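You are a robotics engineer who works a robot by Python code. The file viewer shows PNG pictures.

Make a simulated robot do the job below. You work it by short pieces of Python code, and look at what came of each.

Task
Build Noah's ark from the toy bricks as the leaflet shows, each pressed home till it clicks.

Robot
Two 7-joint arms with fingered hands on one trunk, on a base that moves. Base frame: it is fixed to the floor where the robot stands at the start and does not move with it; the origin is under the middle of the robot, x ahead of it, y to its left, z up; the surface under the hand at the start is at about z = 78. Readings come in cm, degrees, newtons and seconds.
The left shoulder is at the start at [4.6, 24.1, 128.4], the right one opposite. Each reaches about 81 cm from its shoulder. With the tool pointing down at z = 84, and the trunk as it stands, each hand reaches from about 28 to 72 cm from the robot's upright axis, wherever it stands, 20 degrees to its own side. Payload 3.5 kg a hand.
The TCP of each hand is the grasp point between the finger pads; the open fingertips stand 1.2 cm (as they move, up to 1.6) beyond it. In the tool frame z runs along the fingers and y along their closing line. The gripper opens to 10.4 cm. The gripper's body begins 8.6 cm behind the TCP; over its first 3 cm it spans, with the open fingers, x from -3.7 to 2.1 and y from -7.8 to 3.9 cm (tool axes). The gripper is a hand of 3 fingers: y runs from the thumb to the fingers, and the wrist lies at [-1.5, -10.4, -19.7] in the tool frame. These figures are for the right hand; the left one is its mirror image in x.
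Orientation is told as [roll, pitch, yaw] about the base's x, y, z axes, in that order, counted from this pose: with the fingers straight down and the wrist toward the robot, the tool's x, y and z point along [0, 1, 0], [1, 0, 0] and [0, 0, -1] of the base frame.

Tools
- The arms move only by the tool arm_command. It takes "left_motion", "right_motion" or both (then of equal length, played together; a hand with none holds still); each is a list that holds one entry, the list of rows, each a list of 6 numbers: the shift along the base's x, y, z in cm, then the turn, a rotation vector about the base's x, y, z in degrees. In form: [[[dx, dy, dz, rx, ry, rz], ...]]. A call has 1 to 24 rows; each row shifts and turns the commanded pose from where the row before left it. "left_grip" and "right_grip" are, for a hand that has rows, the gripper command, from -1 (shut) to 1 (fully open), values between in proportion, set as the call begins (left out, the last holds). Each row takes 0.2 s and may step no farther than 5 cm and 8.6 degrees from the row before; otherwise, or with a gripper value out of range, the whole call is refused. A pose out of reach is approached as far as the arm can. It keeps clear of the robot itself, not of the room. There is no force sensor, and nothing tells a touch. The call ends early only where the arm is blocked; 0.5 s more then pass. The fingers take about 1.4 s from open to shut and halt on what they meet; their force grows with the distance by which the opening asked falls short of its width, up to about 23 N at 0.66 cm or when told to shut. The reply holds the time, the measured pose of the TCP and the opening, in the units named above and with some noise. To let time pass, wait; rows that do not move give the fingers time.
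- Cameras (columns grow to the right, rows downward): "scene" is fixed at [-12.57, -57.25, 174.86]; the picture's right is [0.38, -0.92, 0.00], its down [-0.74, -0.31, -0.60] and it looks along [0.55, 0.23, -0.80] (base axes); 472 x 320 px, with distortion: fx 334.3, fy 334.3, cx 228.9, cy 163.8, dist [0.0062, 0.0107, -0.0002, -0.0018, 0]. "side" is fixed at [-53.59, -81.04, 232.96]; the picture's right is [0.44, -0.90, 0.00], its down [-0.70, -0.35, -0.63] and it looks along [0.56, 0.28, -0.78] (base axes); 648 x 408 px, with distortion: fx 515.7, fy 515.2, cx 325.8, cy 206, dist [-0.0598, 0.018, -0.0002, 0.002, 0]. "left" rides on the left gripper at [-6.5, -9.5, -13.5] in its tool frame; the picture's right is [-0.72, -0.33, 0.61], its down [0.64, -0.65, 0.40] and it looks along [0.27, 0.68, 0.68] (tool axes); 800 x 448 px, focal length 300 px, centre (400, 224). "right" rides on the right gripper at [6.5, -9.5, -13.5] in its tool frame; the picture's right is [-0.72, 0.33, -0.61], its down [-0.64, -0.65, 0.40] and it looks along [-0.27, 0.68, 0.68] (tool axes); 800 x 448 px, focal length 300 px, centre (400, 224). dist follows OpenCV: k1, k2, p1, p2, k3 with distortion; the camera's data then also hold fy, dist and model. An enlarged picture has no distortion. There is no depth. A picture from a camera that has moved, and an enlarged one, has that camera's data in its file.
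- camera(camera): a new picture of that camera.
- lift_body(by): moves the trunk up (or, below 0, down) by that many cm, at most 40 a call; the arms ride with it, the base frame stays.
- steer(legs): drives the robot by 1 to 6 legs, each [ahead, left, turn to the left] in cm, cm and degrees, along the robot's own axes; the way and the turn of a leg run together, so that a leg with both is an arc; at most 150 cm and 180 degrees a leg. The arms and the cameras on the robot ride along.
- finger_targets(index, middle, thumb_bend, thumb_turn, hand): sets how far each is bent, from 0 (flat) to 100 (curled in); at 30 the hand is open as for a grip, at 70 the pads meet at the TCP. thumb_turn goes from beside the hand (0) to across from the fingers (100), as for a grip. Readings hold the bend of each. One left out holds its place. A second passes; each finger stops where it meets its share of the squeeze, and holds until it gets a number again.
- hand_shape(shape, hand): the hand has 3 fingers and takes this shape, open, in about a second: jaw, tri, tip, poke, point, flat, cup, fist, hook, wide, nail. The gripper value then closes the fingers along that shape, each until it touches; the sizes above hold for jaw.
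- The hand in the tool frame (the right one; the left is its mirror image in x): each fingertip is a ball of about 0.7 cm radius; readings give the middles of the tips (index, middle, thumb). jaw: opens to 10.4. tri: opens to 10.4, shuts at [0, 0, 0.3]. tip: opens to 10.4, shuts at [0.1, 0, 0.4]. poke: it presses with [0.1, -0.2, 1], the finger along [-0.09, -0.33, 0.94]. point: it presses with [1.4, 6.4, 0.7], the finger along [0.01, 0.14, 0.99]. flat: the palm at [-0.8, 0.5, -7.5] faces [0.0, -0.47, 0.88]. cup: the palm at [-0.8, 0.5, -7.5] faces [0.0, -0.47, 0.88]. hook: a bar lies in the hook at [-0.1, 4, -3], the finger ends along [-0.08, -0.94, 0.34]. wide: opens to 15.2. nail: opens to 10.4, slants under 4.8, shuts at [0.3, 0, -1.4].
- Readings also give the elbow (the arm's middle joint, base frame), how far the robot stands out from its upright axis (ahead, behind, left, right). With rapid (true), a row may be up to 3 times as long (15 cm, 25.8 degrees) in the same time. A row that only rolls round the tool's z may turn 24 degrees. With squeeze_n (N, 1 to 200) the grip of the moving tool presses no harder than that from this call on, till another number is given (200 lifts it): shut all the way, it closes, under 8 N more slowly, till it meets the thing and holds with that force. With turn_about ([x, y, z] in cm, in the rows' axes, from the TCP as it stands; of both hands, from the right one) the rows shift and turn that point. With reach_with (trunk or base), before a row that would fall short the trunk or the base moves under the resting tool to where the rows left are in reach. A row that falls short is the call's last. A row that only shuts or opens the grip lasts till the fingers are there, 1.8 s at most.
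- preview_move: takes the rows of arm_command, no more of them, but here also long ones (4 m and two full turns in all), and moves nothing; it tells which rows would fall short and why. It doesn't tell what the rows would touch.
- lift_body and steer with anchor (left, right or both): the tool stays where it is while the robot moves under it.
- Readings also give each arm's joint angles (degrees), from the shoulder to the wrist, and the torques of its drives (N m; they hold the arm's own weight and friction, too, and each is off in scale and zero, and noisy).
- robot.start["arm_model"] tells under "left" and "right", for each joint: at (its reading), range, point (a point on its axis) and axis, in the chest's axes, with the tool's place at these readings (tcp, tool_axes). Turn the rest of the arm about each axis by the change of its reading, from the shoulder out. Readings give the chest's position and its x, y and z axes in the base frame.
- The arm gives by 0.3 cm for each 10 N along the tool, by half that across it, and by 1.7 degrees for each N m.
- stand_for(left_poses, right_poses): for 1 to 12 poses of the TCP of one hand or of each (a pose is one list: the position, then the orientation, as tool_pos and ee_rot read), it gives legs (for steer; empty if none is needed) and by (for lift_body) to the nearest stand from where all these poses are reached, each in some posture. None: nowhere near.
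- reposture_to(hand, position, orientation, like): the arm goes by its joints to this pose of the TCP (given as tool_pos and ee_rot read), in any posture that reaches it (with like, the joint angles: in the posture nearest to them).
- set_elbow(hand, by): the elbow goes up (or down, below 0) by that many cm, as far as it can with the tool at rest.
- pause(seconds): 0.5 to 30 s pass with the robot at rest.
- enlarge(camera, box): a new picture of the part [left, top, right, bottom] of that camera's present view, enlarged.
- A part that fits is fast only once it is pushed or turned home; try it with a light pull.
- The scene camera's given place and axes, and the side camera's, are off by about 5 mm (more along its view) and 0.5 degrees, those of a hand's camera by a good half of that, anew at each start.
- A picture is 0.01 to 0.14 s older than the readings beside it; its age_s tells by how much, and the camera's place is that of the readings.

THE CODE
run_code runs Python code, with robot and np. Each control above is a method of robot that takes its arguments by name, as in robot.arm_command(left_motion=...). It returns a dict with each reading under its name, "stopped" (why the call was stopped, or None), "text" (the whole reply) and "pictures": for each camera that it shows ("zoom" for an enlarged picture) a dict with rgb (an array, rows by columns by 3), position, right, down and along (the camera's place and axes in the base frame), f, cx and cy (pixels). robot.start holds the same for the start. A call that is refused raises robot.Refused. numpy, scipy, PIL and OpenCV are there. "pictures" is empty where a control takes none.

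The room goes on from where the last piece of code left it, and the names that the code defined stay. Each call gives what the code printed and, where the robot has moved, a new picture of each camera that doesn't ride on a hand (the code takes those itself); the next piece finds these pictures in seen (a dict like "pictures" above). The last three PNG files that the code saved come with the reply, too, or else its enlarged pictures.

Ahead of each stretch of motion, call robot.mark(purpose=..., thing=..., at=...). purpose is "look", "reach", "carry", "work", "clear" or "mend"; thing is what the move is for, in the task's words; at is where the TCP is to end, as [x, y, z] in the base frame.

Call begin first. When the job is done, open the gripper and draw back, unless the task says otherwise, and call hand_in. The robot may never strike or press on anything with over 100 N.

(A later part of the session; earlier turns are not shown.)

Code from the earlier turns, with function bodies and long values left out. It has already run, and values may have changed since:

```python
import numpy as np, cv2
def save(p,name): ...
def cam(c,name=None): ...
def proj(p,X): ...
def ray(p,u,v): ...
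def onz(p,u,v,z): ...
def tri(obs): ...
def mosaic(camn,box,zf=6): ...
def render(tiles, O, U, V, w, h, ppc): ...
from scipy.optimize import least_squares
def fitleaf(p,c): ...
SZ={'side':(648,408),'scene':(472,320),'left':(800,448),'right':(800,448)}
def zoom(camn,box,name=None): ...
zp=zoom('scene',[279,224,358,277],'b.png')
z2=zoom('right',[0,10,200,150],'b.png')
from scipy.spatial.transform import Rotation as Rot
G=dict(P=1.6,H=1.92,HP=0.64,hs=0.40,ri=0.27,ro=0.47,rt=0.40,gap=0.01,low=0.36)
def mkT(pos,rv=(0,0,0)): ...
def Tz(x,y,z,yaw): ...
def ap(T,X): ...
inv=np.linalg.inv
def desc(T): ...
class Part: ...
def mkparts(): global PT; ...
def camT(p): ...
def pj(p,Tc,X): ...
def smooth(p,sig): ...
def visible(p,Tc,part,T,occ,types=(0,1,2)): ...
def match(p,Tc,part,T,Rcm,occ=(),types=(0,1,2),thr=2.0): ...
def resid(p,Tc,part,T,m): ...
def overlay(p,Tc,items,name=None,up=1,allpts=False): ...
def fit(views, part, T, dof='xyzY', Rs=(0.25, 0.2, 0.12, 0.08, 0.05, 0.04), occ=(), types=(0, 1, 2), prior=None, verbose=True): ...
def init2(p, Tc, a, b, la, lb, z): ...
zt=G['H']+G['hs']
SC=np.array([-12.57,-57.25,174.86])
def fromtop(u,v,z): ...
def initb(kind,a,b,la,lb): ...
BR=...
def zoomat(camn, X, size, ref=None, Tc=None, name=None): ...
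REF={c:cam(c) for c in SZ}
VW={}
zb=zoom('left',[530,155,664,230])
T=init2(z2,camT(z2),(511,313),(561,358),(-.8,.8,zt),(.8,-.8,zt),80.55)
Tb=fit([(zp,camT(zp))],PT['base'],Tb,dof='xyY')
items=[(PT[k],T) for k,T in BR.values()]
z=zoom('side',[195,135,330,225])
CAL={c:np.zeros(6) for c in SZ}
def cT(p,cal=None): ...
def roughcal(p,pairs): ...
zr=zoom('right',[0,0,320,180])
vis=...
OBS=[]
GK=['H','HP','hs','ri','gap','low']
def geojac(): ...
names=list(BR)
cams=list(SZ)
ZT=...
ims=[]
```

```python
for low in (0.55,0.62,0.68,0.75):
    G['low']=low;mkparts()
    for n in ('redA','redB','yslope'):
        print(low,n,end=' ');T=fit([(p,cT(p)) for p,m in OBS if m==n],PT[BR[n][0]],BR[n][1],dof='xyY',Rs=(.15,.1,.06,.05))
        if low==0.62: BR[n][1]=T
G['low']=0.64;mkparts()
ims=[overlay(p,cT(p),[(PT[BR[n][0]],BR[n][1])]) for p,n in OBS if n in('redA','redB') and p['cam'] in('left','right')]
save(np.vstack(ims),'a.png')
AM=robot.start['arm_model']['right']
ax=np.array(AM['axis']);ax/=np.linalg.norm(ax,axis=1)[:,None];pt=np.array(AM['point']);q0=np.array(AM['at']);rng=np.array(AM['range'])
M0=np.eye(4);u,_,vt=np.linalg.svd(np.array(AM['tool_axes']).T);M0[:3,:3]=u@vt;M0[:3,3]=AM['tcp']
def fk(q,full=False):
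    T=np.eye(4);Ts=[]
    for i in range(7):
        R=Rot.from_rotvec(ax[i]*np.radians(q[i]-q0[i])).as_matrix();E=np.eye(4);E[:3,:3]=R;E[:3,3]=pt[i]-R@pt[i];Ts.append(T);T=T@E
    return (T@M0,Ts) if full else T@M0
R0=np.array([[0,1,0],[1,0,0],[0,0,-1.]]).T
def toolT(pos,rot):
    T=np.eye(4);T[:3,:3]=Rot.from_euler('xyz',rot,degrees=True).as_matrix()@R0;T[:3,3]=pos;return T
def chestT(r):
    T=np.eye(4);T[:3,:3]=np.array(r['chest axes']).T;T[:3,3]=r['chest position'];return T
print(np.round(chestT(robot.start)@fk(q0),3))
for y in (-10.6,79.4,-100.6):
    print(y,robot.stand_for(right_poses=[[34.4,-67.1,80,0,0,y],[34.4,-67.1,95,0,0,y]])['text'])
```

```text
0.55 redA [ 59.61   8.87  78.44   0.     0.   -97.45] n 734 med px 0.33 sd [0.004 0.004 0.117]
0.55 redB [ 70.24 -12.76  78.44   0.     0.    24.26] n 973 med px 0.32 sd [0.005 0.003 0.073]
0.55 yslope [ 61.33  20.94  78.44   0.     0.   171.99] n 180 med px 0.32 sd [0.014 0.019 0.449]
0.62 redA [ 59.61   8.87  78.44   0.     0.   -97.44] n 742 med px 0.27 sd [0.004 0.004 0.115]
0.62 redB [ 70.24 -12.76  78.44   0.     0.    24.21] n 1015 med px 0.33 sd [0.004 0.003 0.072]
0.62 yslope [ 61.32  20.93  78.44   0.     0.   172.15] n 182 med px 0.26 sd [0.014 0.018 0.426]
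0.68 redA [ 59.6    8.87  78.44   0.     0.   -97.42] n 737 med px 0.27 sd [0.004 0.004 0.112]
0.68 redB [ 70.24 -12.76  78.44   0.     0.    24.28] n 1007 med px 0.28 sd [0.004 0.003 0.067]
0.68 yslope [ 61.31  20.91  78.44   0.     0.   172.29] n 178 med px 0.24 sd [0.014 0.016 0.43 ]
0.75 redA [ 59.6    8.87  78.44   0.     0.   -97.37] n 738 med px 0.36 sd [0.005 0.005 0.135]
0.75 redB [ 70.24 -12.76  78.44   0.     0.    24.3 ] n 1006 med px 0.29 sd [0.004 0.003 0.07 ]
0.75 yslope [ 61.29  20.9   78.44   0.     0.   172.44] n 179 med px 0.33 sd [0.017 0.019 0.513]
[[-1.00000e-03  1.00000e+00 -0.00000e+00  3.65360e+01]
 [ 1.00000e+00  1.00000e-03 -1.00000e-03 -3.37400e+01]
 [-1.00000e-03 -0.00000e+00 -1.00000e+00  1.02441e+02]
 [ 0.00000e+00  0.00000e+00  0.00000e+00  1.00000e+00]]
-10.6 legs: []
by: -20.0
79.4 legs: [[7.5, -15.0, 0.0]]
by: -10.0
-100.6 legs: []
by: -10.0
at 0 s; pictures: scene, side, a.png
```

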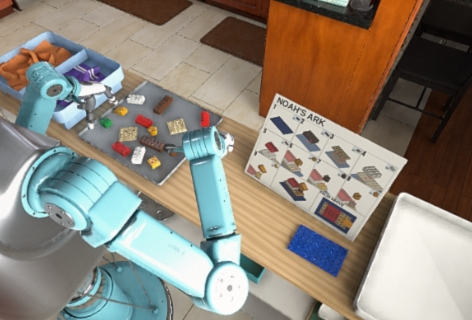

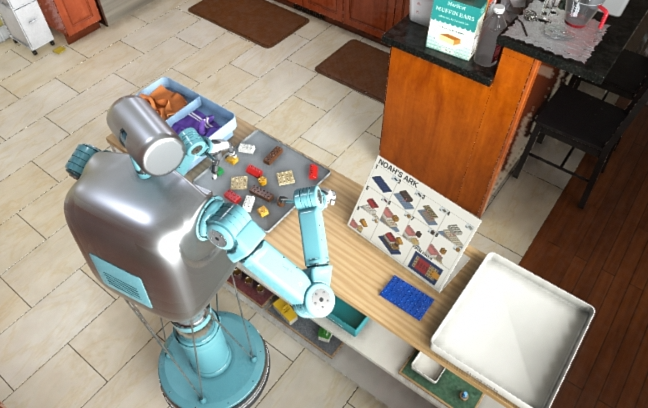

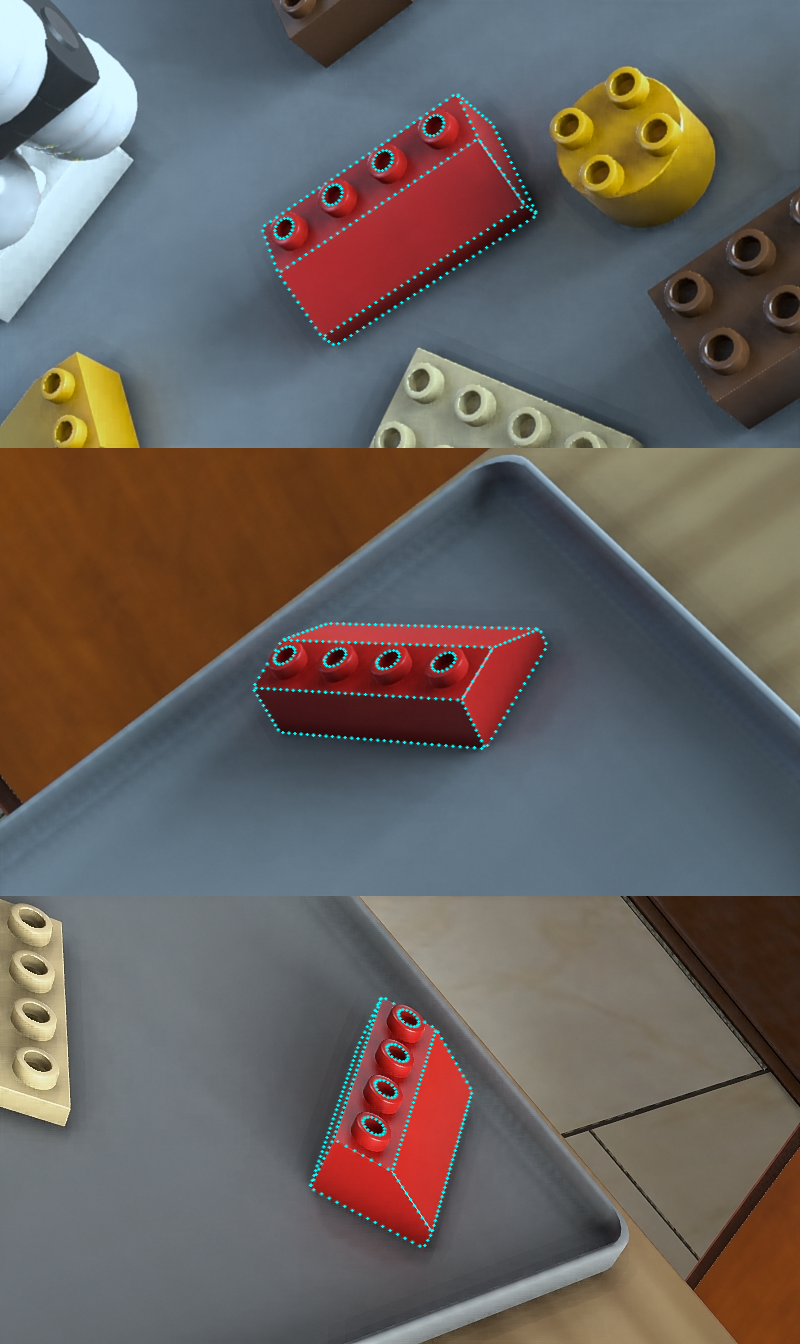

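```python
def P_(n,yaw,z=80): 
    T=BR[n][1];return [float(T[0,3]),float(T[1,3]),z,0,0,yaw]
picks=dict(brownA=P_('brownA',-4.5),brownB=P_('brownB',-5.5),tanA=P_('tanA',30.4),tanB=P_('tanB',41.1),whiteB=P_('whiteB',15),whiteA=P_('whiteA',16.8),redA=P_('redA',82.6),redB=P_('redB',24.3),y22=P_('y22',-26.8),yround=P_('yround',-3.8),yslope=P_('yslope',-7.9))
places=[[34.4,-67.1,80,0,0,-10.6],[34.4,-67.1,80,0,0,-100.6],[34.4,-70,92,0,0,-10.6]]
for n,p in picks.items():
    print(n,robot.stand_for(right_poses=[p])['text'].replace('\n',' '),'|',robot.stand_for(right_poses=[p]+places)['text'].replace('\n',' '))
print(robot.stand_for(right_poses=[picks[n] for n in('brownA','brownB','tanA','whiteB','redA','redB','yslope')]+places)['text'])
print(robot.preview_move(right_motion=[[[14,33,-22,0,0,-4.5]]])['text'])
print(robot.preview_move(right_motion=[[[-2,-33.5,-22,0,0,-10.6]]])['text'])
```

```text
brownA legs: [] by: -10.0 | legs: [[0.0, -7.5, 0.0]] by: -30.0
brownB legs: [[7.5, 7.5, 0.0]] by: -30.0 | legs: [[7.5, 0.0, 0.0]] by: -30.0
tanA legs: [] by: -20.0 | legs: [] by: -20.0
tanB legs: [[7.5, 0.0, 0.0]] by: -10.0 | legs: [[7.5, 0.0, 0.0]] by: -20.0
whiteB legs: [[15.0, 7.5, 0.0]] by: -20.0 | legs: [[7.5, -7.5, 0.0], [0.0, 0.0, 30.0]] by: -20.0
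whiteA legs: [] by: 0.0 | legs: [[7.5, -7.5, 0.0]] by: 0.0
redA legs: [[7.5, 7.5, 0.0]] by: -20.0 | legs: [[7.5, 0.0, 0.0]] by: -20.0
redB legs: [] by: -30.0 | legs: [[7.5, 0.0, 0.0]] by: -20.0
y22 legs: [] by: 0.0 | legs: [[7.5, -7.5, 0.0]] by: 0.0
yround legs: [] by: -20.0 | legs: [] by: -20.0
yslope legs: [[7.5, 15.0, 0.0]] by: -20.0 | legs: [[7.5, -7.5, 0.0], [0.0, 0.0, 30.0]] by: -20.0
legs: [[7.5, 0.0, 0.0], [0.0, 0.0, 15.0]]
by: -20.0
every row is in reach
right fingertips at the last pose, as now bent (base frame): [[56.3, -0.6, 80.2], [56.3, -2.3, 80.1], [44.6, -0.3, 80.3]]
every row is in reach
right fingertips at the last pose, as now bent (base frame): [[40.3, -67.7, 80.2], [40.1, -69.4, 80.1], [28.7, -66.1, 80.3]]
at 0 s; pictures: scene, side
```

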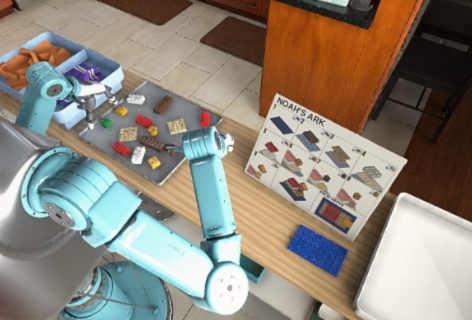

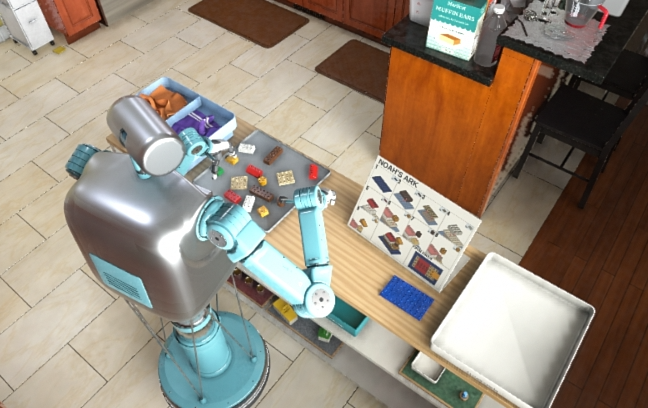

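```python
def rotm(a,t):
    x,y,z=a;c=np.cos(t);s=np.sin(t);C=1-c
    return np.array([[c+x*x*C,x*y*C-z*s,x*z*C+y*s],[y*x*C+z*s,c+y*y*C,y*z*C-x*s],[z*x*C-y*s,z*y*C+x*s,c+z*z*C]])
def fkj(q):
    R=np.eye(3);t=np.zeros(3);A=[];Pp=[]
    for i in range(7):
        A.append(R@ax[i]);Pp.append(R@pt[i]+t);Ri=rotm(ax[i],np.radians(q[i]-q0[i]));t=t+R@(pt[i]-Ri@pt[i]);R=R@Ri
    p=R@M0[:3,3]+t;A=np.array(A);Pp=np.array(Pp)
    return R@M0[:3,:3],p,np.vstack([np.cross(A,p-Pp).T,A.T]),Pp
mid=rng.mean(1);half=(rng[:,1]-rng[:,0])/2
def ik(Tt,q,iters=60,null=0.3):
    q=np.array(q,float)
    for it in range(iters):
        R,p,J,Pp=fkj(q);e=np.r_[Tt[:3,3]-p,Rot.from_matrix(Tt[:3,:3]@R.T).as_rotvec()*20];J=J.copy();J[3:]*=20
        Ji=J.T@inv(J@J.T+np.eye(6)*(4 if it<iters-10 else .05));dq=Ji@e
        if it<iters-10:
            g=-((q-mid)/half)**5*null;dq+=(np.eye(7)-np.linalg.pinv(J)@J)@g
        m=np.abs(dq).max()
        if m>0.3:dq*=0.3/m
        q=np.clip(q+np.degrees(dq),rng[:,0],rng[:,1])
    R,p,J,Pp=fkj(q);err=np.linalg.norm(np.r_[Tt[:3,3]-p,Rot.from_matrix(Tt[:3,:3]@R.T).as_rotvec()*20])
    return q,err,Pp[3]
C0=chestT(robot.start)
def chest(x,y,h,dz): return Tz(x,y,dz,h)@C0
allp=dict(picks);allp.update(plA=places[0],plB=places[1],plHi=[34.4,-71,93,0,0,-10.6],plC=[34.4,-67.1,84,0,0,79.4],mid=[45,-33,90,0,0,-10],ysl82=P_('yslope',82.1),redA2=P_('redA',-97.4))
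for st in [(4,0,15,-18),(4,0,25,-15),(4,-3,25,-18),(4,0,30,-12),(4,2,20,-15)]:
    Cc=chest(*st);print(st)
    for n,p in allp.items():
        q,e,el=ik(inv(Cc)@toolT(p[:3],p[3:]),q0)
        print('  ',n.ljust(7),np.round(q).astype(int),'err',round(e,1),'margin',int(np.min(half-np.abs(q-mid))),'elbow',np.round(ap(Cc,el)))
```

```text
(4, 0, 15, -18)
   brownA  [  51   27  -63  118   18 -108   82] err 0.0 margin 6 elbow [ 38. -28.  92.]
   brownB  [ 70   6 -60  53  22 -76  62] err 0.0 margin 28 elbow [ 42. -15.  99.]
   tanA    [ 63  20 -72 102  30 -82  59] err 0.0 margin 33 elbow [ 41. -23.  96.]
   tanB    [ 53  38 -49  95  49 -67  16] err 0.0 margin 48 elbow [ 38. -33.  95.]
   whiteB  [ 82 -23 -64   2  38 -47  34] err 0.7 margin 0 elbow [ 37.  -2. 106.]
   whiteA  [  58   33  -77  130   24 -100   81] err 0.0 margin 13 elbow [ 40. -30.  95.]
   redA    [ 65  20 -58  71  75 -66 -30] err 0.0 margin 43 elbow [ 42. -23.  97.]
   redB    [ 52  39 -40  81  46 -66  16] err 0.0 margin 48 elbow [ 38. -34.  96.]
   y22     [   4  -17  -25  131  -52 -108   36] err 0.0 margin 6 elbow [ 15. -12.  82.]
   yround  [ 61  24 -68 102  24 -99  81] err 0.0 margin 16 elbow [ 41. -25.  95.]
   yslope  [ 77 -18 -78  35  30 -78  80] err 0.0 margin 5 elbow [ 38.  -4. 103.]
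   plA     [-30  37  83  85  64 -82 -37] err 0.0 margin 32 elbow [  8. -45.  91.]
   plB     [ -17   36   64  101    4 -103   59] err 0.0 margin 12 elbow [ 13. -43.  88.]
   plHi    [-36  54  99  75  66 -96 -35] err 0.0 margin 19 elbow [ 11. -50.  99.]
   plC     [ -18   85   10   13  123 -111 -141] err 0.7 margin 3 elbow [ 24. -51. 107.]
   mid     [-32  60  50 144  52 -93  51] err 1.4 margin 0 elbow [ 16. -50.  98.]
   ysl82   [ 76  -9 -60  26  78 -59 -44] err 0.0 margin 14 elbow [ 40.  -8. 103.]
   redA2   [  72  -21  -19   21  -15 -115  137] err 4.6 margin 0 elbow [ 38.  -4. 102.]
(4, 0, 25, -15)
   brownA  [  12    4  -20  125  -22 -105   40] err 0.0 margin 10 elbow [ 25. -18.  84.]
   brownB  [ 56  18 -46  69  13 -83  62] err 0.0 margin 32 elbow [ 44. -16.  97.]
   tanA    [ 49  29 -61 110  22 -85  58] err 0.0 margin 30 elbow [ 42. -23.  95.]
   tanB    [ 35  50 -35 103  46 -64  19] err 0.0 margin 40 elbow [ 39. -34.  97.]
   whiteB  [ 67   5 -58  49  23 -66  50] err 0.0 margin 28 elbow [ 44.  -9. 101.]
   whiteA  [  17   27  -41  136   -1 -104   54] err 0.0 margin 8 elbow [ 31. -27.  87.]
   redA    [ 53  34 -50  83  70 -64 -25] err 0.0 margin 51 elbow [ 44. -25.  97.]
   redB    [ 34  50 -26  90  45 -64  19] err 0.0 margin 51 elbow [ 39. -35.  97.]
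   y22     [  -4  -13  -18  136  -50 -105   41] err 0.0 margin 8 elbow [ 14. -14.  84.]
   yround  [  36   25  -42  110    5 -103   68] err 0.0 margin 11 elbow [ 38. -23.  90.]
   yslope  [ 67  -1 -67  57  18 -88  84] err 0.0 margin 22 elbow [ 42.  -6. 100.]
   plA     [-35  29  96  77  65 -81 -47] err 0.0 margin 31 elbow [ 11. -42.  94.]
   plB     [-12  25  84  98  -7 -95  44] err 0.0 margin 20 elbow [ 19. -37.  88.]
   plHi    [-46  44 112  69  67 -94 -43] err 0.0 margin 20 elbow [ 14. -47. 101.]
   plC     [ -57   75   75    5   94 -114 -149] err 3.0 margin 0 elbow [ 27. -49. 110.]
   mid     [-39  35  62 144  47 -94  35] err 3.5 margin 0 elbow [ 13. -44.  95.]
   ysl82   [ 65  12 -56  54  68 -60 -29] err 0.0 margin 34 elbow [ 44. -12. 100.]
   redA2   [  75  -18    2   10  -32 -110  138] err 0.2 margin 4 elbow [ 40.   1. 107.]
(4, -3, 25, -18)
   brownA  [  22    7  -28  123  -18 -113   47] err 0.0 margin 1 elbow [ 30. -20.  82.]
   brownB  [ 63  16 -52  66  17 -85  65] err 0.0 margin 30 elbow [ 45. -17.  97.]
   tanA    [ 61  27 -70 108  29 -86  65] err 0.0 margin 29 elbow [ 45. -23.  96.]
   tanB    [ 45  49 -43 104  47 -68  24] err 0.0 margin 40 elbow [ 41. -36.  95.]
   whiteB  [ 74   0 -61  40  28 -65  50] err 0.0 margin 22 elbow [ 43.  -8. 101.]
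   whiteA  [  50   36  -69  134   20 -107   83] err 0.0 margin 8 elbow [ 42. -29.  93.]
   redA    [ 60  31 -54  82  71 -65 -21] err 0.0 margin 49 elbow [ 45. -25.  96.]
   redB    [ 42  51 -34  92  45 -67  25] err 0.0 margin 47 elbow [ 41. -37.  96.]
   y22     [   1  -18  -22  134  -57 -109   38] err 0.0 margin 5 elbow [ 15. -13.  82.]
   yround  [  55   30  -62  108   21 -104   84] err 0.0 margin 10 elbow [ 44. -25.  94.]
   yslope  [ 74  -6 -72  47  25 -86  85] err 0.0 margin 16 elbow [ 41.  -5. 101.]
   plA     [-37  26  96  89  66 -84 -39] err 0.0 margin 29 elbow [  9. -44.  91.]
   plB     [ -14   25   83  107   -6 -103   45] err 0.0 margin 11 elbow [ 18. -40.  85.]
   plHi    [-48  41 112  80  70 -97 -35] err 0.0 margin 18 elbow [ 12. -50.  98.]
   plC     [ -57   64   85   32   92 -115 -132] err 1.1 margin 0 elbow [ 22. -52. 105.]
   mid     [-41  45  64 144  52 -99  48] err 6.1 margin 0 elbow [ 16. -49.  96.]
   ysl82   [ 71   7 -58  48  70 -60 -28] err 0.0 margin 29 elbow [ 45. -12. 100.]
   redA2   [  82  -21   -2    2  -24 -108  142] err 1.3 margin 0 elbow [ 39.  -1. 107.]
(4, 0, 30, -12)
   brownA  [  4   4 -13 126 -24 -98  40] err 0.0 margin 16 elbow [ 23. -18.  86.]
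   brownB  [ 47  22 -37  74   8 -82  61] err 0.0 margin 32 elbow [ 43. -16.  97.]
   tanA    [ 36  31 -51 112  15 -84  54] err 0.0 margin 30 elbow [ 40. -23.  94.]
   tanB    [ 22  52 -25 105  43 -61  18] err 0.0 margin 39 elbow [ 39. -34.  98.]
   whiteB  [ 59  12 -51  55  17 -67  51] err 0.0 margin 34 elbow [ 44.  -9. 101.]
   whiteA  [  0  19 -26 136 -11 -96  42] err 0.0 margin 8 elbow [ 25. -26.  87.]
   redA    [ 45  39 -44  87  68 -61 -25] err 0.0 margin 53 elbow [ 44. -25.  99.]
   redB    [ 20  52 -15  92  43 -60  19] err 0.0 margin 52 elbow [ 39. -35.  99.]
   y22     [ -10   -9  -14  136  -47 -101   48] err 0.0 margin 7 elbow [ 13. -16.  87.]
   yround  [ 20  18 -25 112  -8 -99  56] err 0.0 margin 15 elbow [ 33. -20.  89.]
   yslope  [ 58   4 -57  62   7 -90  82] err 0.0 margin 25 elbow [42. -6. 99.]
   plA     [-37  26 100  69  67 -77 -54] err 0.0 margin 28 elbow [ 13. -41.  97.]
   plB     [-16  22  90  93  -5 -88  45] err 0.0 margin 27 elbow [ 19. -35.  91.]
   plHi    [-49  38 114  64  69 -89 -49] err 0.0 margin 16 elbow [ 15. -46. 104.]
   plC     [ -61   59   83   23   93 -112 -142] err 3.9 margin 3 elbow [ 24. -48. 111.]
   mid     [-38  20  65 144  43 -91  24] err 3.2 margin 0 elbow [ 11. -38.  95.]
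   ysl82   [ 58  18 -51  60  64 -59 -27] err 0.0 margin 41 elbow [ 45. -12. 100.]
   redA2   [  62  -21   24   34  -60 -112  127] err 0.0 margin 2 elbow [ 37.   2. 103.]
(4, 2, 20, -15)
   brownA  [  19   15  -30  123  -10 -106   51] err 0.0 margin 8 elbow [ 28. -22.  85.]
   brownB  [ 59  15 -50  65  15 -79  61] err 0.0 margin 35 elbow [ 42. -16.  98.]
   tanA    [ 50  27 -63 109  23 -83  55] err 0.0 margin 32 elbow [ 40. -23.  95.]
   tanB    [ 40  46 -39  99  48 -64  14] err 0.0 margin 45 elbow [ 38. -33.  96.]
   whiteB  [ 69   1 -62  43  27 -62  48] err 0.0 margin 23 elbow [ 42.  -7. 102.]
   whiteA  [  26   32  -50  134    7 -101   60] err 0.0 margin 9 elbow [ 32. -29.  89.]
   redA    [ 56  30 -53  79  72 -64 -29] err 0.0 margin 50 elbow [ 42. -23.  98.]
   redB    [ 40  46 -31  85  46 -63  14] err 0.0 margin 51 elbow [ 38. -33.  97.]
   y22     [  -3  -12  -19  135  -47 -104   39] err 0.0 margin 9 elbow [ 13. -13.  84.]
   yround  [  41   26  -49  108   10 -100   70] err 0.0 margin 14 elbow [ 38. -23.  92.]
   yslope  [ 68  -4 -71  54  21 -85  83] err 0.0 margin 19 elbow [ 41.  -5. 101.]
   plA     [-31  36  90  73  64 -80 -47] err 0.0 margin 35 elbow [ 11. -42.  95.]
   plB     [-10  30  76  94  -6 -94  47] err 0.0 margin 21 elbow [ 17. -37.  89.]
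   plHi    [-39  51 106  65  63 -93 -45] err 0.0 margin 21 elbow [ 14. -47. 102.]
   plC     [ -56   78   73   11   97 -111 -145] err 4.7 margin 3 elbow [ 24. -48. 111.]
   mid     [-36  42  57 144  48 -92  36] err 1.0 margin 0 elbow [ 13. -44.  96.]
   ysl82   [ 67   7 -58  48  71 -59 -34] err 0.0 margin 29 elbow [ 43. -11. 101.]
   redA2   [  70  -22   -1   20  -34 -114  134] err 1.1 margin 1 elbow [ 38.   1. 104.]
at 0 s; pictures: none, as the robot has not moved
```

```python
za=zoom('left',[450,252,800,448],'a.png');zc=zoom('side',[140,270,360,408],'b.png');zd=zoom('scene',[30,170,250,320],'c.png')
```

```text
at 0 s; pictures: a.png, b.png, c.png
```

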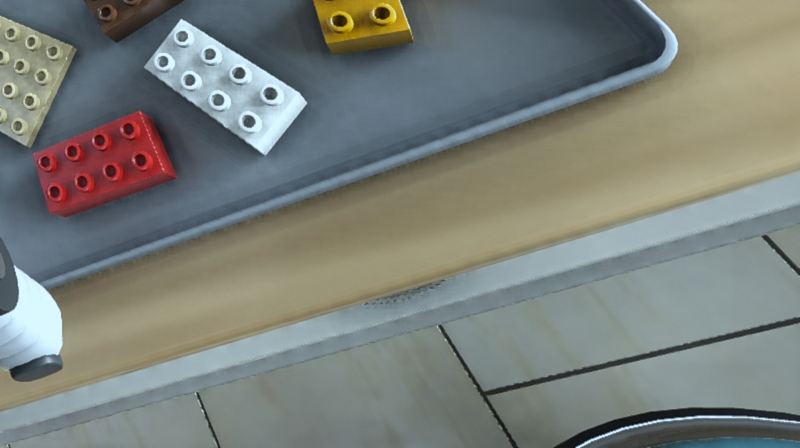

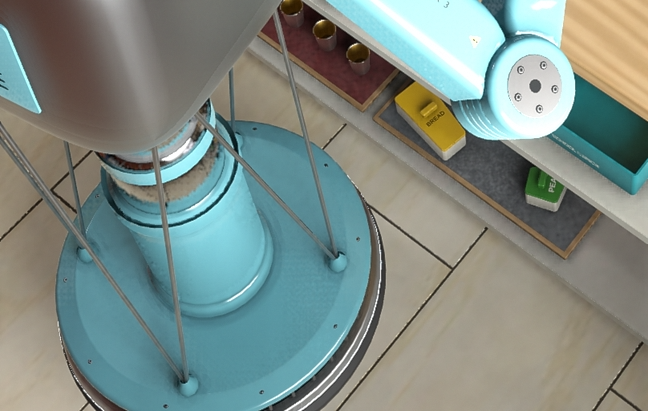

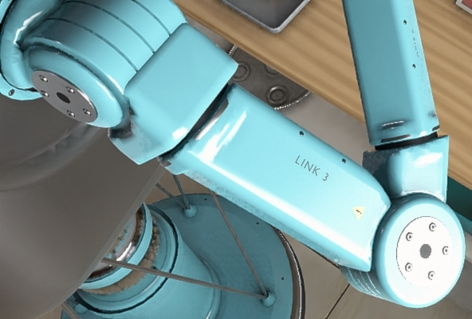

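```python
def oz(p,u,v,z):
    Tc=cT(p);d=Tc[:3,:3]@np.array([(u-p['cx'])/p['f'],(v-p['cy'])/p['f'],1]);return Tc[:3,3]+d*(z-Tc[2,3])/d[2]
for uv in [(10,408),(790,173)]: print('top',np.round(oz(za,*uv,78),1))
for uv in [(197,392),(763,236)]: print('shelf',[np.round(oz(za,*uv,z),1) for z in (50,15)])
for uv in [(560,445),(690,408),(795,412)]: print('base',[np.round(oz(za,*uv,z),1) for z in (15,5)])
for uv in [(400,155),(640,340)]: print('shelf side',[np.round(oz(zc,*uv,z),1) for z in (20,15,10)])
for uv in [(385,255),(320,395),(58,320)]: print('base side',[np.round(oz(zc,*uv,z),1) for z in (15,5)])
for st in [(3,-0.5,30,-10),(3,-0.5,33,-10)]:
    Cc=chest(*st);print(st)
    allp['mid']=[50,-34,90,0,0,-15];allp['mid2']=[50,-34,90,0,0,-55];allp['plHi2']=[33.5,-72,92,0,0,-100.6]
    for n,p in allp.items():
        q,e,el=ik(inv(Cc)@toolT(p[:3],p[3:]),q0)
        print('  ',n.ljust(7),np.round(q).astype(int),'err',round(e,1),'margin',int(np.min(half-np.abs(q-mid))),'elbow',np.round(ap(Cc,el)))
```

```text
top [37.4 20.3 78. ]
top [ 31.8 -10.6  78. ]
shelf [array([36.7, 19.6, 50. ]), array([39.7, 30.1, 15. ])]
shelf [array([ 30.4, -14.9,  50. ]), array([ 30.1, -22.8,  15. ])]
base [array([23.6,  2.3, 15. ]), array([22.8,  2.5,  5. ])]
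base [array([22.4, -8.1, 15. ]), array([21.5, -8.9,  5. ])]
base [array([ 19.8, -13.7,  15. ]), array([ 18.7, -15. ,   5. ])]
shelf side [array([ 28.5, -13.7,  20. ]), array([ 30.4, -12.1,  15. ]), array([ 32.4, -10.5,  10. ])]
shelf side [array([ 19.2, -58.7,  20. ]), array([ 21. , -58.2,  15. ]), array([ 22.7, -57.7,  10. ])]
base side [array([ 15.2, -18.4,  15. ]), array([ 18.4, -15.5,   5. ])]
base side [array([ -6.8, -20.7,  15. ]), array([ -4.7, -18. ,   5. ])]
base side [array([-15.1,  19.5,  15. ]), array([-13.3,  24.1,   5. ])]
(3, -0.5, 30, -10)
   brownA  [  5   7 -16 121 -21 -95  45] err 0.0 margin 19 elbow [ 24. -20.  88.]
   brownB  [ 48  19 -37  67   6 -77  60] err 0.0 margin 37 elbow [ 42. -15.  99.]
   tanA    [ 33  28 -48 107  12 -81  50] err 0.0 margin 34 elbow [ 38. -22.  95.]
   tanB    [ 22  48 -25 100  42 -59  15] err 0.0 margin 44 elbow [ 38. -33.  99.]
   whiteB  [ 61   8 -50  46  17 -61  49] err 0.0 margin 31 elbow [ 43.  -8. 103.]
   whiteA  [  1  20 -28 131 -10 -92  44] err 0.0 margin 12 elbow [ 24. -27.  89.]
   redA    [ 44  36 -44  81  68 -60 -30] err 0.0 margin 54 elbow [ 43. -24. 100.]
   redB    [ 22  48 -15  87  41 -58  15] err 0.0 margin 56 elbow [ 38. -34.  99.]
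   y22     [ -9  -7 -14 131 -44 -99  52] err 0.0 margin 12 elbow [ 13. -17.  89.]
   yround  [ 21  18 -25 107  -9 -95  57] err 0.0 margin 20 elbow [ 32. -21.  91.]
   yslope  [ 58   2 -58  54   7 -84  82] err 0.0 margin 24 elbow [ 40.  -5. 102.]
   plA     [-35  26  97  68  66 -75 -54] err 0.0 margin 30 elbow [ 13. -41.  99.]
   plB     [-15  21  88  91  -6 -85  47] err 0.0 margin 29 elbow [ 18. -35.  93.]
   plHi    [-46  37 111  65  67 -87 -49] err 0.0 margin 19 elbow [ 14. -46. 105.]
   plC     [ -65   62   70   19  109 -108 -144] err 5.0 margin 1 elbow [ 24. -48. 113.]
   mid     [-32  30  54 138  34 -90  33] err 0.0 margin 5 elbow [ 16. -41.  97.]
   ysl82   [ 59  15 -50  51  65 -56 -33] err 0.0 margin 37 elbow [ 44. -11. 103.]
   redA2   [  75  -13   11    2  -38 -101  142] err 0.8 margin 0 elbow [ 41.   1. 111.]
   mid2    [ -40   54   40  138   28 -109   96] err 0.0 margin 6 elbow [ 23. -46. 105.]
   plHi2   [-18  36 100  89  -5 -97  35] err 0.0 margin 17 elbow [ 21. -41.  97.]
(3, -0.5, 33, -10)
   brownA  [  3   7 -12 123 -21 -95  44] err 0.0 margin 19 elbow [ 23. -20.  88.]
   brownB  [ 44  22 -33  72   5 -79  60] err 0.0 margin 35 elbow [ 42. -16.  98.]
   tanA    [ 30  31 -45 110  12 -81  51] err 0.0 margin 33 elbow [ 39. -22.  95.]
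   tanB    [ 16  51 -19 103  42 -59  16] err 0.0 margin 41 elbow [ 38. -34.  99.]
   whiteB  [ 57  13 -46  53  14 -64  50] err 0.0 margin 35 elbow [ 43.  -8. 102.]
   whiteA  [ -3  20 -24 134 -11 -92  44] err 0.0 margin 10 elbow [ 24. -27.  89.]
   redA    [ 41  40 -40  84  68 -60 -28] err 0.0 margin 55 elbow [ 43. -24. 100.]
   redB    [ 15  51  -9  89  42 -58  17] err 0.0 margin 54 elbow [ 38. -34. 100.]
   y22     [-12  -7 -11 134 -44 -99  53] err 0.0 margin 10 elbow [ 13. -18.  89.]
   yround  [ 17  18 -21 110 -10 -95  55] err 0.0 margin 19 elbow [ 32. -20.  91.]
   yslope  [ 54   5 -52  60   3 -87  80] err 0.0 margin 27 elbow [ 41.  -5. 100.]
   plA     [-38  25 100  65  67 -74 -57] err 0.0 margin 28 elbow [ 13. -41.  99.]
   plB     [-18  20  92  90  -5 -84  47] err 0.0 margin 30 elbow [ 18. -35.  93.]
   plHi    [-50  36 114  61  69 -87 -51] err 0.0 margin 16 elbow [ 15. -45. 106.]
   plC     [ -63   58   78   19   99 -109 -145] err 4.6 margin 3 elbow [ 24. -48. 112.]
   mid     [-33  25  59 139  35 -90  29] err 0.0 margin 5 elbow [ 16. -39.  96.]
   ysl82   [ 56  20 -47  58  63 -57 -30] err 0.0 margin 42 elbow [ 45. -12. 102.]
   redA2   [  62  -17   27   29  -59 -109  129] err 0.0 margin 6 elbow [ 38.   2. 105.]
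   mid2    [ -41   47   45  139   25 -110   90] err 0.0 margin 4 elbow [ 22. -44. 103.]
   plHi2   [-22  35 105  87  -3 -96  35] err 0.0 margin 19 elbow [ 22. -41.  98.]
at 0 s; pictures: none, as the robot has not moved
```

```python
np.set_printoptions(suppress=True,linewidth=200)
p0=cam('right');Tt0=toolT([36.58,-33.69,102.6],[0,0,0])
MOUNT=inv(Tt0)@camT(p0);MOUNT[:3,3]=[6.5,-9.5,-13.5];print(np.round(MOUNT,4))
pl0=cam('left');print(np.round(inv(toolT([40.49,6.55,102.2],[0,0,0.1]))@camT(pl0),4))
def toolof(p): return camT(p)@inv(MOUNT)
def tdesc(T): return np.round(np.r_[T[:3,3],Rot.from_matrix(T[:3,:3]@R0.T).as_euler('xyz',degrees=True)],2)
def cam(c,name=None):
    r=robot.camera(camera=c); p=r['pictures'][c];p['cam']=c;REF[c]=p
    if name: save(p,name)
    return p
def show(r,keys=('clock','right_tool_pos','right_ee_rot','right_opening','right_fingertips','right_joint angles','right_elbow')):
    print('stopped:',r['stopped'],'|',' '.join(f"{k.replace('right_','')}={r[k]}" for k in keys if k in r))
robot.mark(purpose='reach',thing='first brown 2x6 brick',at=[50.9,-0.4,80.5])
r=robot.steer(legs=[[3.5,-2.5,30]]);print(r['text'])
r=robot.lift_body(by=-10);print(r['text']);LAST=r
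print(tdesc(toolof(cam('right','r.png'))));cam('left','l.png');
```

```text
[[ -0.7185  -0.6406  -0.2708   6.5   ]
 [  0.3255  -0.6538   0.6831  -9.5   ]
 [ -0.6146   0.4026   0.6783 -13.5   ]
 [  0.       0.       0.       1.    ]]
[[ -0.7181   0.6422   0.2684  -6.5434]
 [ -0.3267  -0.6515   0.6847  -9.5214]
 [  0.6145   0.404    0.6776 -13.52  ]
 [  0.       0.       0.       1.    ]]
clock: 2.0
left_tool_pos: [35.56, 24.54, 102.24]
left_ee_rot: [0.0, 0.0, 30.5]
left_opening: 10.36
left_shape: jaw
left_bend: [30.0, 30.0, 30.0, 97.0]
left_fingertips: [[-0.58, 5.77, 0.31], [1.13, 5.9, 0.42], [0.03, -5.95, 0.2]]
left_joint angles: [24.4, -2.0, -35.7, 127.8, -12.4, -114.7, 29.0]
left_joint torques: [7.29, -3.29, 0.18, 2.78, -0.32, 0.41, -0.04]
left_elbow: [8.1, 25.63, 100.95]
right_tool_pos: [52.42, -12.2, 102.61]
right_ee_rot: [-0.1, 0.0, 30.5]
right_opening: 10.34
right_shape: jaw
right_bend: [30.0, 30.0, 30.0, 97.0]
right_fingertips: [[0.61, 5.76, 0.33], [-1.06, 5.9, 0.38], [-0.03, -5.95, 0.24]]
right_joint angles: [-4.6, 50.7, 12.6, 140.8, 43.1, -88.6, 30.8]
right_joint torques: [4.33, 6.94, 4.53, 3.55, -0.29, 0.61, -0.06]
right_elbow: [32.47, -40.54, 109.47]
trunk travel left (down, up): [-37.9, 37.5]
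robot x, y, heading: [3.82, -1.51, 30.4]
stands out: [48.0, 24.0, 30.2, 55.5]
chest position: [6.2, -0.1, 128.47]
chest axes: [[0.8608, 0.5038, -0.0726], [-0.5051, 0.863, -0.0001], [0.0626, 0.0367, 0.9974]]
clock: 3.8
left_tool_pos: [35.54, 24.62, 92.24]
left_ee_rot: [0.0, 0.1, 30.4]
left_opening: 10.36
left_shape: jaw
left_bend: [30.0, 30.0, 30.0, 97.0]
left_fingertips: [[-0.58, 5.77, 0.31], [1.13, 5.9, 0.42], [0.03, -5.95, 0.2]]
left_joint angles: [22.0, -7.4, -34.8, 132.6, -20.9, -115.4, 21.4]
left_joint torques: [5.32, -3.47, -0.51, 2.59, -0.11, 0.52, 0.01]
left_elbow: [9.11, 23.05, 89.85]
right_tool_pos: [52.83, -12.03, 91.79]
right_ee_rot: [0.1, 1.4, 30.4]
right_opening: 10.34
right_shape: jaw
right_bend: [30.0, 30.0, 30.0, 97.0]
right_fingertips: [[0.61, 5.76, 0.33], [-1.06, 5.9, 0.38], [-0.03, -5.95, 0.24]]
right_joint angles: [-7.9, 52.6, 16.9, 143.8, 44.5, -86.7, 32.6]
right_joint torques: [3.27, 7.03, 4.0, 3.01, -0.32, 0.54, -0.09]
right_elbow: [32.84, -41.04, 100.58]
trunk travel left (down, up): [-27.9, 47.5]
robot x, y, heading: [3.82, -1.52, 30.5]
stands out: [48.1, 24.0, 30.0, 56.3]
chest position: [8.49, 1.1, 118.56]
chest axes: [[0.8538, 0.5002, -0.1443], [-0.5055, 0.8628, 0.0], [0.1245, 0.073, 0.9895]]
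[ 52.83 -12.06  91.82   0.19   1.38  30.48]
at 4 s; pictures: scene, side, r.png, l.png
```

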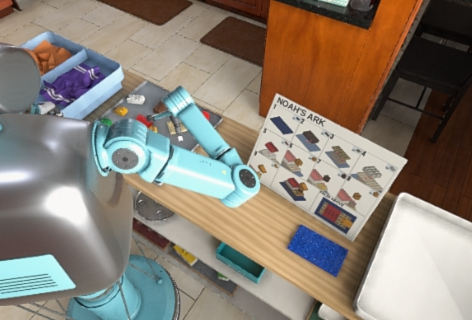

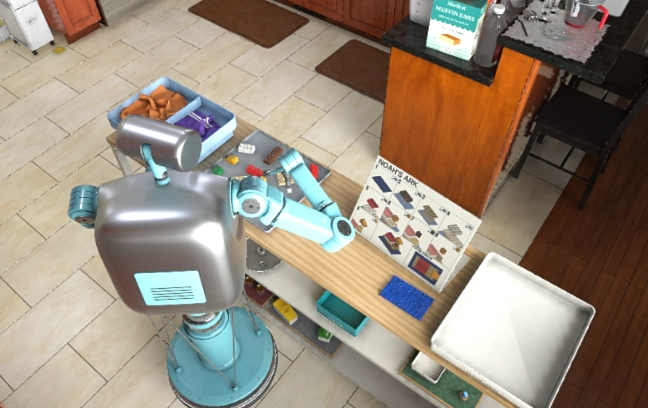

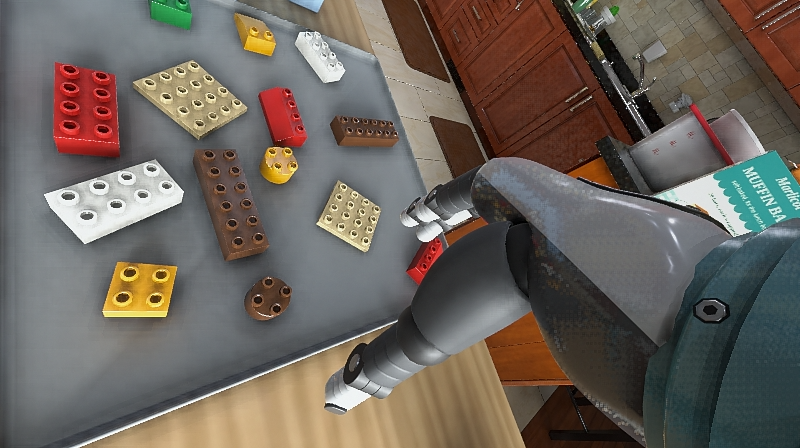

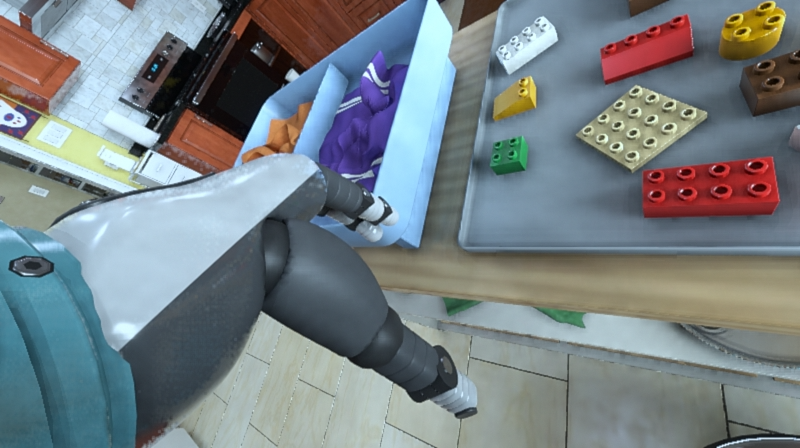

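```python
G.update(H=1.89,HP=0.61,hs=0.405,ri=0.283,gap=0.027,low=0.65);mkparts()
def dT(v): return mkT(v[:3],v[3:])
def logT(T): return np.r_[T[:3,3],np.degrees(Rot.from_matrix(T[:3,:3]).as_rotvec())]
def linobs(p,items,T,occ=()):
    # items: [(part,T_local)] of one rigid body at T; gives its pose in the camera and the weight of that
    Tc=cT(p);r0=[];Js=[]
    for i,(part,Tl) in enumerate(items):
        oc=list(occ)+[(q,T@Tq) for k,(q,Tq) in enumerate(items) if k!=i]
        m=match(p,Tc,part,T@Tl,0.05,oc)
        if m is None or len(m['idx'])==0: continue
        r=resid(p,Tc,part,T@Tl,m);s=max(.6,m['sc']*.01);w=m['w']/s/np.sqrt(1+(r*m['w']/s)**2)
        J=np.stack([(resid(p,Tc,part,T@dT(e*1e-3)@Tl,m)-r)/1e-3 for e in np.eye(6)],1)
        r0.append(r*w);Js.append(J*w[:,None])
    r=np.concatenate(r0);J=np.vstack(Js);k=1/np.sqrt(1+len(r)/40);Q,L=np.linalg.qr(J*k)
    return dict(cam=p['cam'],C=camT(p),Tco=inv(Tc)@T,L=L,b=Q.T@r*k,n=len(r))
def near(n,d=11): return [(PT[k],T) for m,(k,T) in BR.items() if m!=n and np.linalg.norm(T[:3,3]-BR[n][1][:3,3])<d]
LO=[]
def addobs(p,n,Rs=(.3,.2,.12,.08,.05),verbose=False):
    T=fit([(p,cT(p))],PT[BR[n][0]],BR[n][1],dof='xyY',Rs=Rs[:3],occ=near(n),verbose=False)
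    T=fit([(p,cT(p))],PT[BR[n][0]],T,dof='xyzY',Rs=Rs[2:],occ=near(n),prior=[.3,.3,.2,1,1,2],verbose=verbose)
    o=linobs(p,[(PT[BR[n][0]],np.eye(4))],T,near(n));o['obj']=n;LO.append(o);return T
POSE={n:desc(T)[[0,1,5]] for n,(k,T) in BR.items()};ZB=78.05
def bundle(verbose=True,shot=(0.015,0.03)):
    global ZT,ZB
    names=sorted({o['obj'] for o in LO});shots=sorted({tuple(o['C'][:3,3]) for o in LO if o['cam'] in('left','right')});si={s:i for i,s in enumerate(shots)}
    x0=np.r_[np.concatenate([CAL[c] for c in cams]),np.concatenate([POSE[n] for n in names]),ZT,ZB,np.zeros(6*len(shots))];a=24+3*len(names)
    def f(x,split=False):
        D={c:dT(x[6*i:6*i+6]) for i,c in enumerate(cams)};Ts={n:Tz(x[24+3*i],x[25+3*i],x[a+1] if n.startswith('base') else x[a],x[26+3*i]) for i,n in enumerate(names)}
        S=[dT(v) for v in x[a+2:].reshape(-1,6)];r=[]
        for o in LO:
            C=o['C']@D[o['cam']];k=si.get(tuple(o['C'][:3,3]))
            if k is not None: C=C@S[k]
            r.append(o['L']@logT(inv(C@o['Tco'])@Ts[o['obj']])+o['b'])
        if split: return r
        for i,c in enumerate(cams): r.append(x[6*i:6*i+6]/(0.25 if c in('left','right') else 0.5))
        r.append((x[a+2:].reshape(-1,6)/np.repeat(shot,3)).ravel())
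        return np.concatenate(r)
    s=least_squares(f,x0,loss='soft_l1',f_scale=2,max_nfev=15,x_scale='jac');x=s.x;sd=np.sqrt(np.diag(inv(s.jac.T@s.jac)))
    for i,c in enumerate(cams): CAL[c]=x[6*i:6*i+6]
    ZT,ZB=x[a],x[a+1]
    for i,n in enumerate(names):
        POSE[n]=x[24+3*i:27+3*i]
        if n in BR: BR[n][1]=Tz(POSE[n][0],POSE[n][1],ZB if n.startswith('base') else ZT,POSE[n][2])
    if verbose:
        for i,c in enumerate(cams): print(c,np.round(CAL[c],3),np.round(sd[6*i:6*i+6],3))
        print('ZT,ZB',np.round(x[a:a+2],3),np.round(sd[a:a+2],3));print('res',np.round([np.linalg.norm(r) for r in f(x,True)],1));print('shots',np.round(x[a+2:].reshape(-1,6),2)[-6:])
for p,n in OBS: addobs(p,n,Rs=(.1,.08,.06,.05,.05))
def zb_(c,n,size=8,name=None): return zoomat(c,BR[n][1][:3,3]+[0,0,1],size,Tc=cT(REF[c]),name=name)
for c,ns in dict(right=['brownA','brownB','tanA','tanB','whiteA','whiteB','redA','y22','yround','bround','red24','yslope'],left=['tanA','redA','red24','green','yslope','whiteB','yround']).items():
    for n in ns:
        print(c,n,end=' ');addobs(zb_(c,n,10 if n=='brownA' else 8),n,verbose=True)
bundle()
for n in BR: print(n,desc(BR[n][1]))
z=zoom('right',[20,0,480,330]);overlay(z,cT(z),[(PT[k],T) for k,T in BR.values()],'a.png',2);
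```

```text
right brownA [ 50.89  -0.13  78.36   0.     0.   -94.46] n 390 med px 0.33 sd [0.009 0.012 0.025 0.058]
right brownB [70.76  6.35 78.36  0.    0.   -5.41] n 399 med px 0.33 sd [0.026 0.016 0.024 0.064]
right tanA [ 52.02  11.18  78.38   0.     0.   -59.57] n 435 med px 0.33 sd [0.008 0.015 0.018 0.064]
right tanB [ 62.72  -4.11  78.33   0.     0.   -48.85] n 438 med px 0.33 sd [0.017 0.006 0.021 0.063]
right whiteA [  44.23    1.67   78.33    0.      0.   -163.13] n 292 med px 0.42 sd [0.004 0.011 0.023 0.086]
right whiteB [ 69.26  18.41  78.38   0.     0.   -75.09] n 273 med px 0.29 sd [0.031 0.033 0.029 0.135]
right redA [ 59.59   8.79  78.35   0.     0.   -97.37] n 251 med px 0.4 sd [0.021 0.025 0.032 0.106]
right y22 [  43.45   -5.21   78.34    0.      0.   -116.77] n 162 med px 0.42 sd [0.005 0.01  0.042 0.168]
right yround [ 56.63   2.95  78.28   0.     0.   -93.89] n 121 med px 0.47 sd [0.039 0.036 0.068 0.428]
right bround [ 50.54  -9.09  78.33   0.     0.   -51.3 ] n 122 med px 0.47 sd [0.025 0.008 0.073 0.437]
right red24 [  44.25    9.03   78.39    0.      0.   -102.8 ] n 291 med px 0.57 sd [0.003 0.023 0.03  0.067]
right yslope [ 61.23  20.79  78.41   0.     0.   172.48] n 175 med px 0.34 sd [0.033 0.054 0.045 0.138]
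left tanA [ 52.03  11.33  78.5    0.     0.   -59.61] n 439 med px 0.27 sd [0.014 0.003 0.018 0.054]
left redA [ 59.67   8.89  78.42   0.     0.   -97.44] n 218 med px 0.41 sd [0.033 0.007 0.029 0.136]
left red24 [  44.27    9.2    78.49    0.      0.   -102.89] n 271 med px 0.33 sd [0.011 0.005 0.021 0.083]
left green [  53.21   22.03   78.41    0.      0.   -100.54] n 180 med px 0.39 sd [0.044 0.015 0.053 0.181]
left yslope [ 61.26  20.93  78.49   0.     0.   172.44] n 168 med px 0.35 sd [0.052 0.01  0.044 0.153]
left whiteB [ 69.29  18.51  78.47   0.     0.   -74.81] n 268 med px 0.38 sd [0.036 0.005 0.024 0.124]
left yround [ 56.67   3.    78.43   0.     0.   -93.78] n 122 med px 0.43 sd [0.059 0.027 0.06  0.282]
side [ 0.163 -0.124  0.05   0.061 -0.314 -0.307] [0.237 0.176 0.163 0.036 0.085 0.104]
scene [-0.228  0.228 -0.375  0.163  0.232 -0.04 ] [0.119 0.148 0.158 0.033 0.081 0.103]
left [ 0.073 -0.091  0.193  0.14   0.086  0.087] [0.118 0.086 0.12  0.08  0.062 0.09 ]
right [-0.022 -0.097 -0.154 -0.04   0.095 -0.184] [0.107 0.11  0.127 0.081 0.056 0.09 ]
ZT,ZB [78.415 78.091] [0.167 0.194]
res [0.7 1.2 0.8 1.3 1.1 0.7 1.2 1.7 1.3 0.9 1.2 0.7 1.1 0.2 0.6 0.6 2.1 1.2 1.1 0.6 2.  0.9 1.6 1.2 0.6 1.3 1.2 1.4 1.7 1.  1.5 1.8 1.9 1.2 1.1 2.  2.7 1.2 0.9 1.9 1.3 2.4 2.2 0.9 1.5 1.  0.6 0.8 1.5
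 1.4 2.2 1.9 1.3 1.5 1.1 1.5 2.5 1.7 1.3 1.3 1.4 2.2]
shots [[ 0.    0.02  0.02  0.02 -0.01 -0.02]
 [ 0.04 -0.   -0.01 -0.   -0.04  0.02]
 [-0.02  0.    0.01  0.    0.03 -0.02]
 [-0.   -0.1  -0.02 -0.03  0.02  0.02]]
brownA [ 50.9   -0.02  78.42   0.     0.   -94.52]
brownB [70.78  6.43 78.42  0.    0.   -5.49]
tanA [ 52.05  11.3   78.42   0.     0.   -59.65]
tanB [ 62.71  -4.03  78.42   0.     0.   -48.91]
whiteA [  44.23    1.77   78.42    0.      0.   -163.23]
whiteB [ 69.3   18.49  78.42   0.     0.   -74.99]
redA [ 59.61   8.87  78.42   0.     0.   -97.46]
redB [ 70.24 -12.77  78.42   0.     0.    24.26]
y22 [  43.44   -5.1    78.42    0.      0.   -116.83]
yround [ 56.6    3.    78.42   0.     0.   -93.87]
yslope [ 61.29  20.91  78.42   0.     0.   172.42]
red24 [  44.28    9.17   78.42    0.      0.   -102.94]
green [  53.18   22.     78.42    0.      0.   -100.6 ]
bround [ 50.54  -8.99  78.42   0.     0.   -51.39]
base [  34.36  -67.1    78.09    0.      0.   -100.6 ]
at 4 s; pictures: a.png
```

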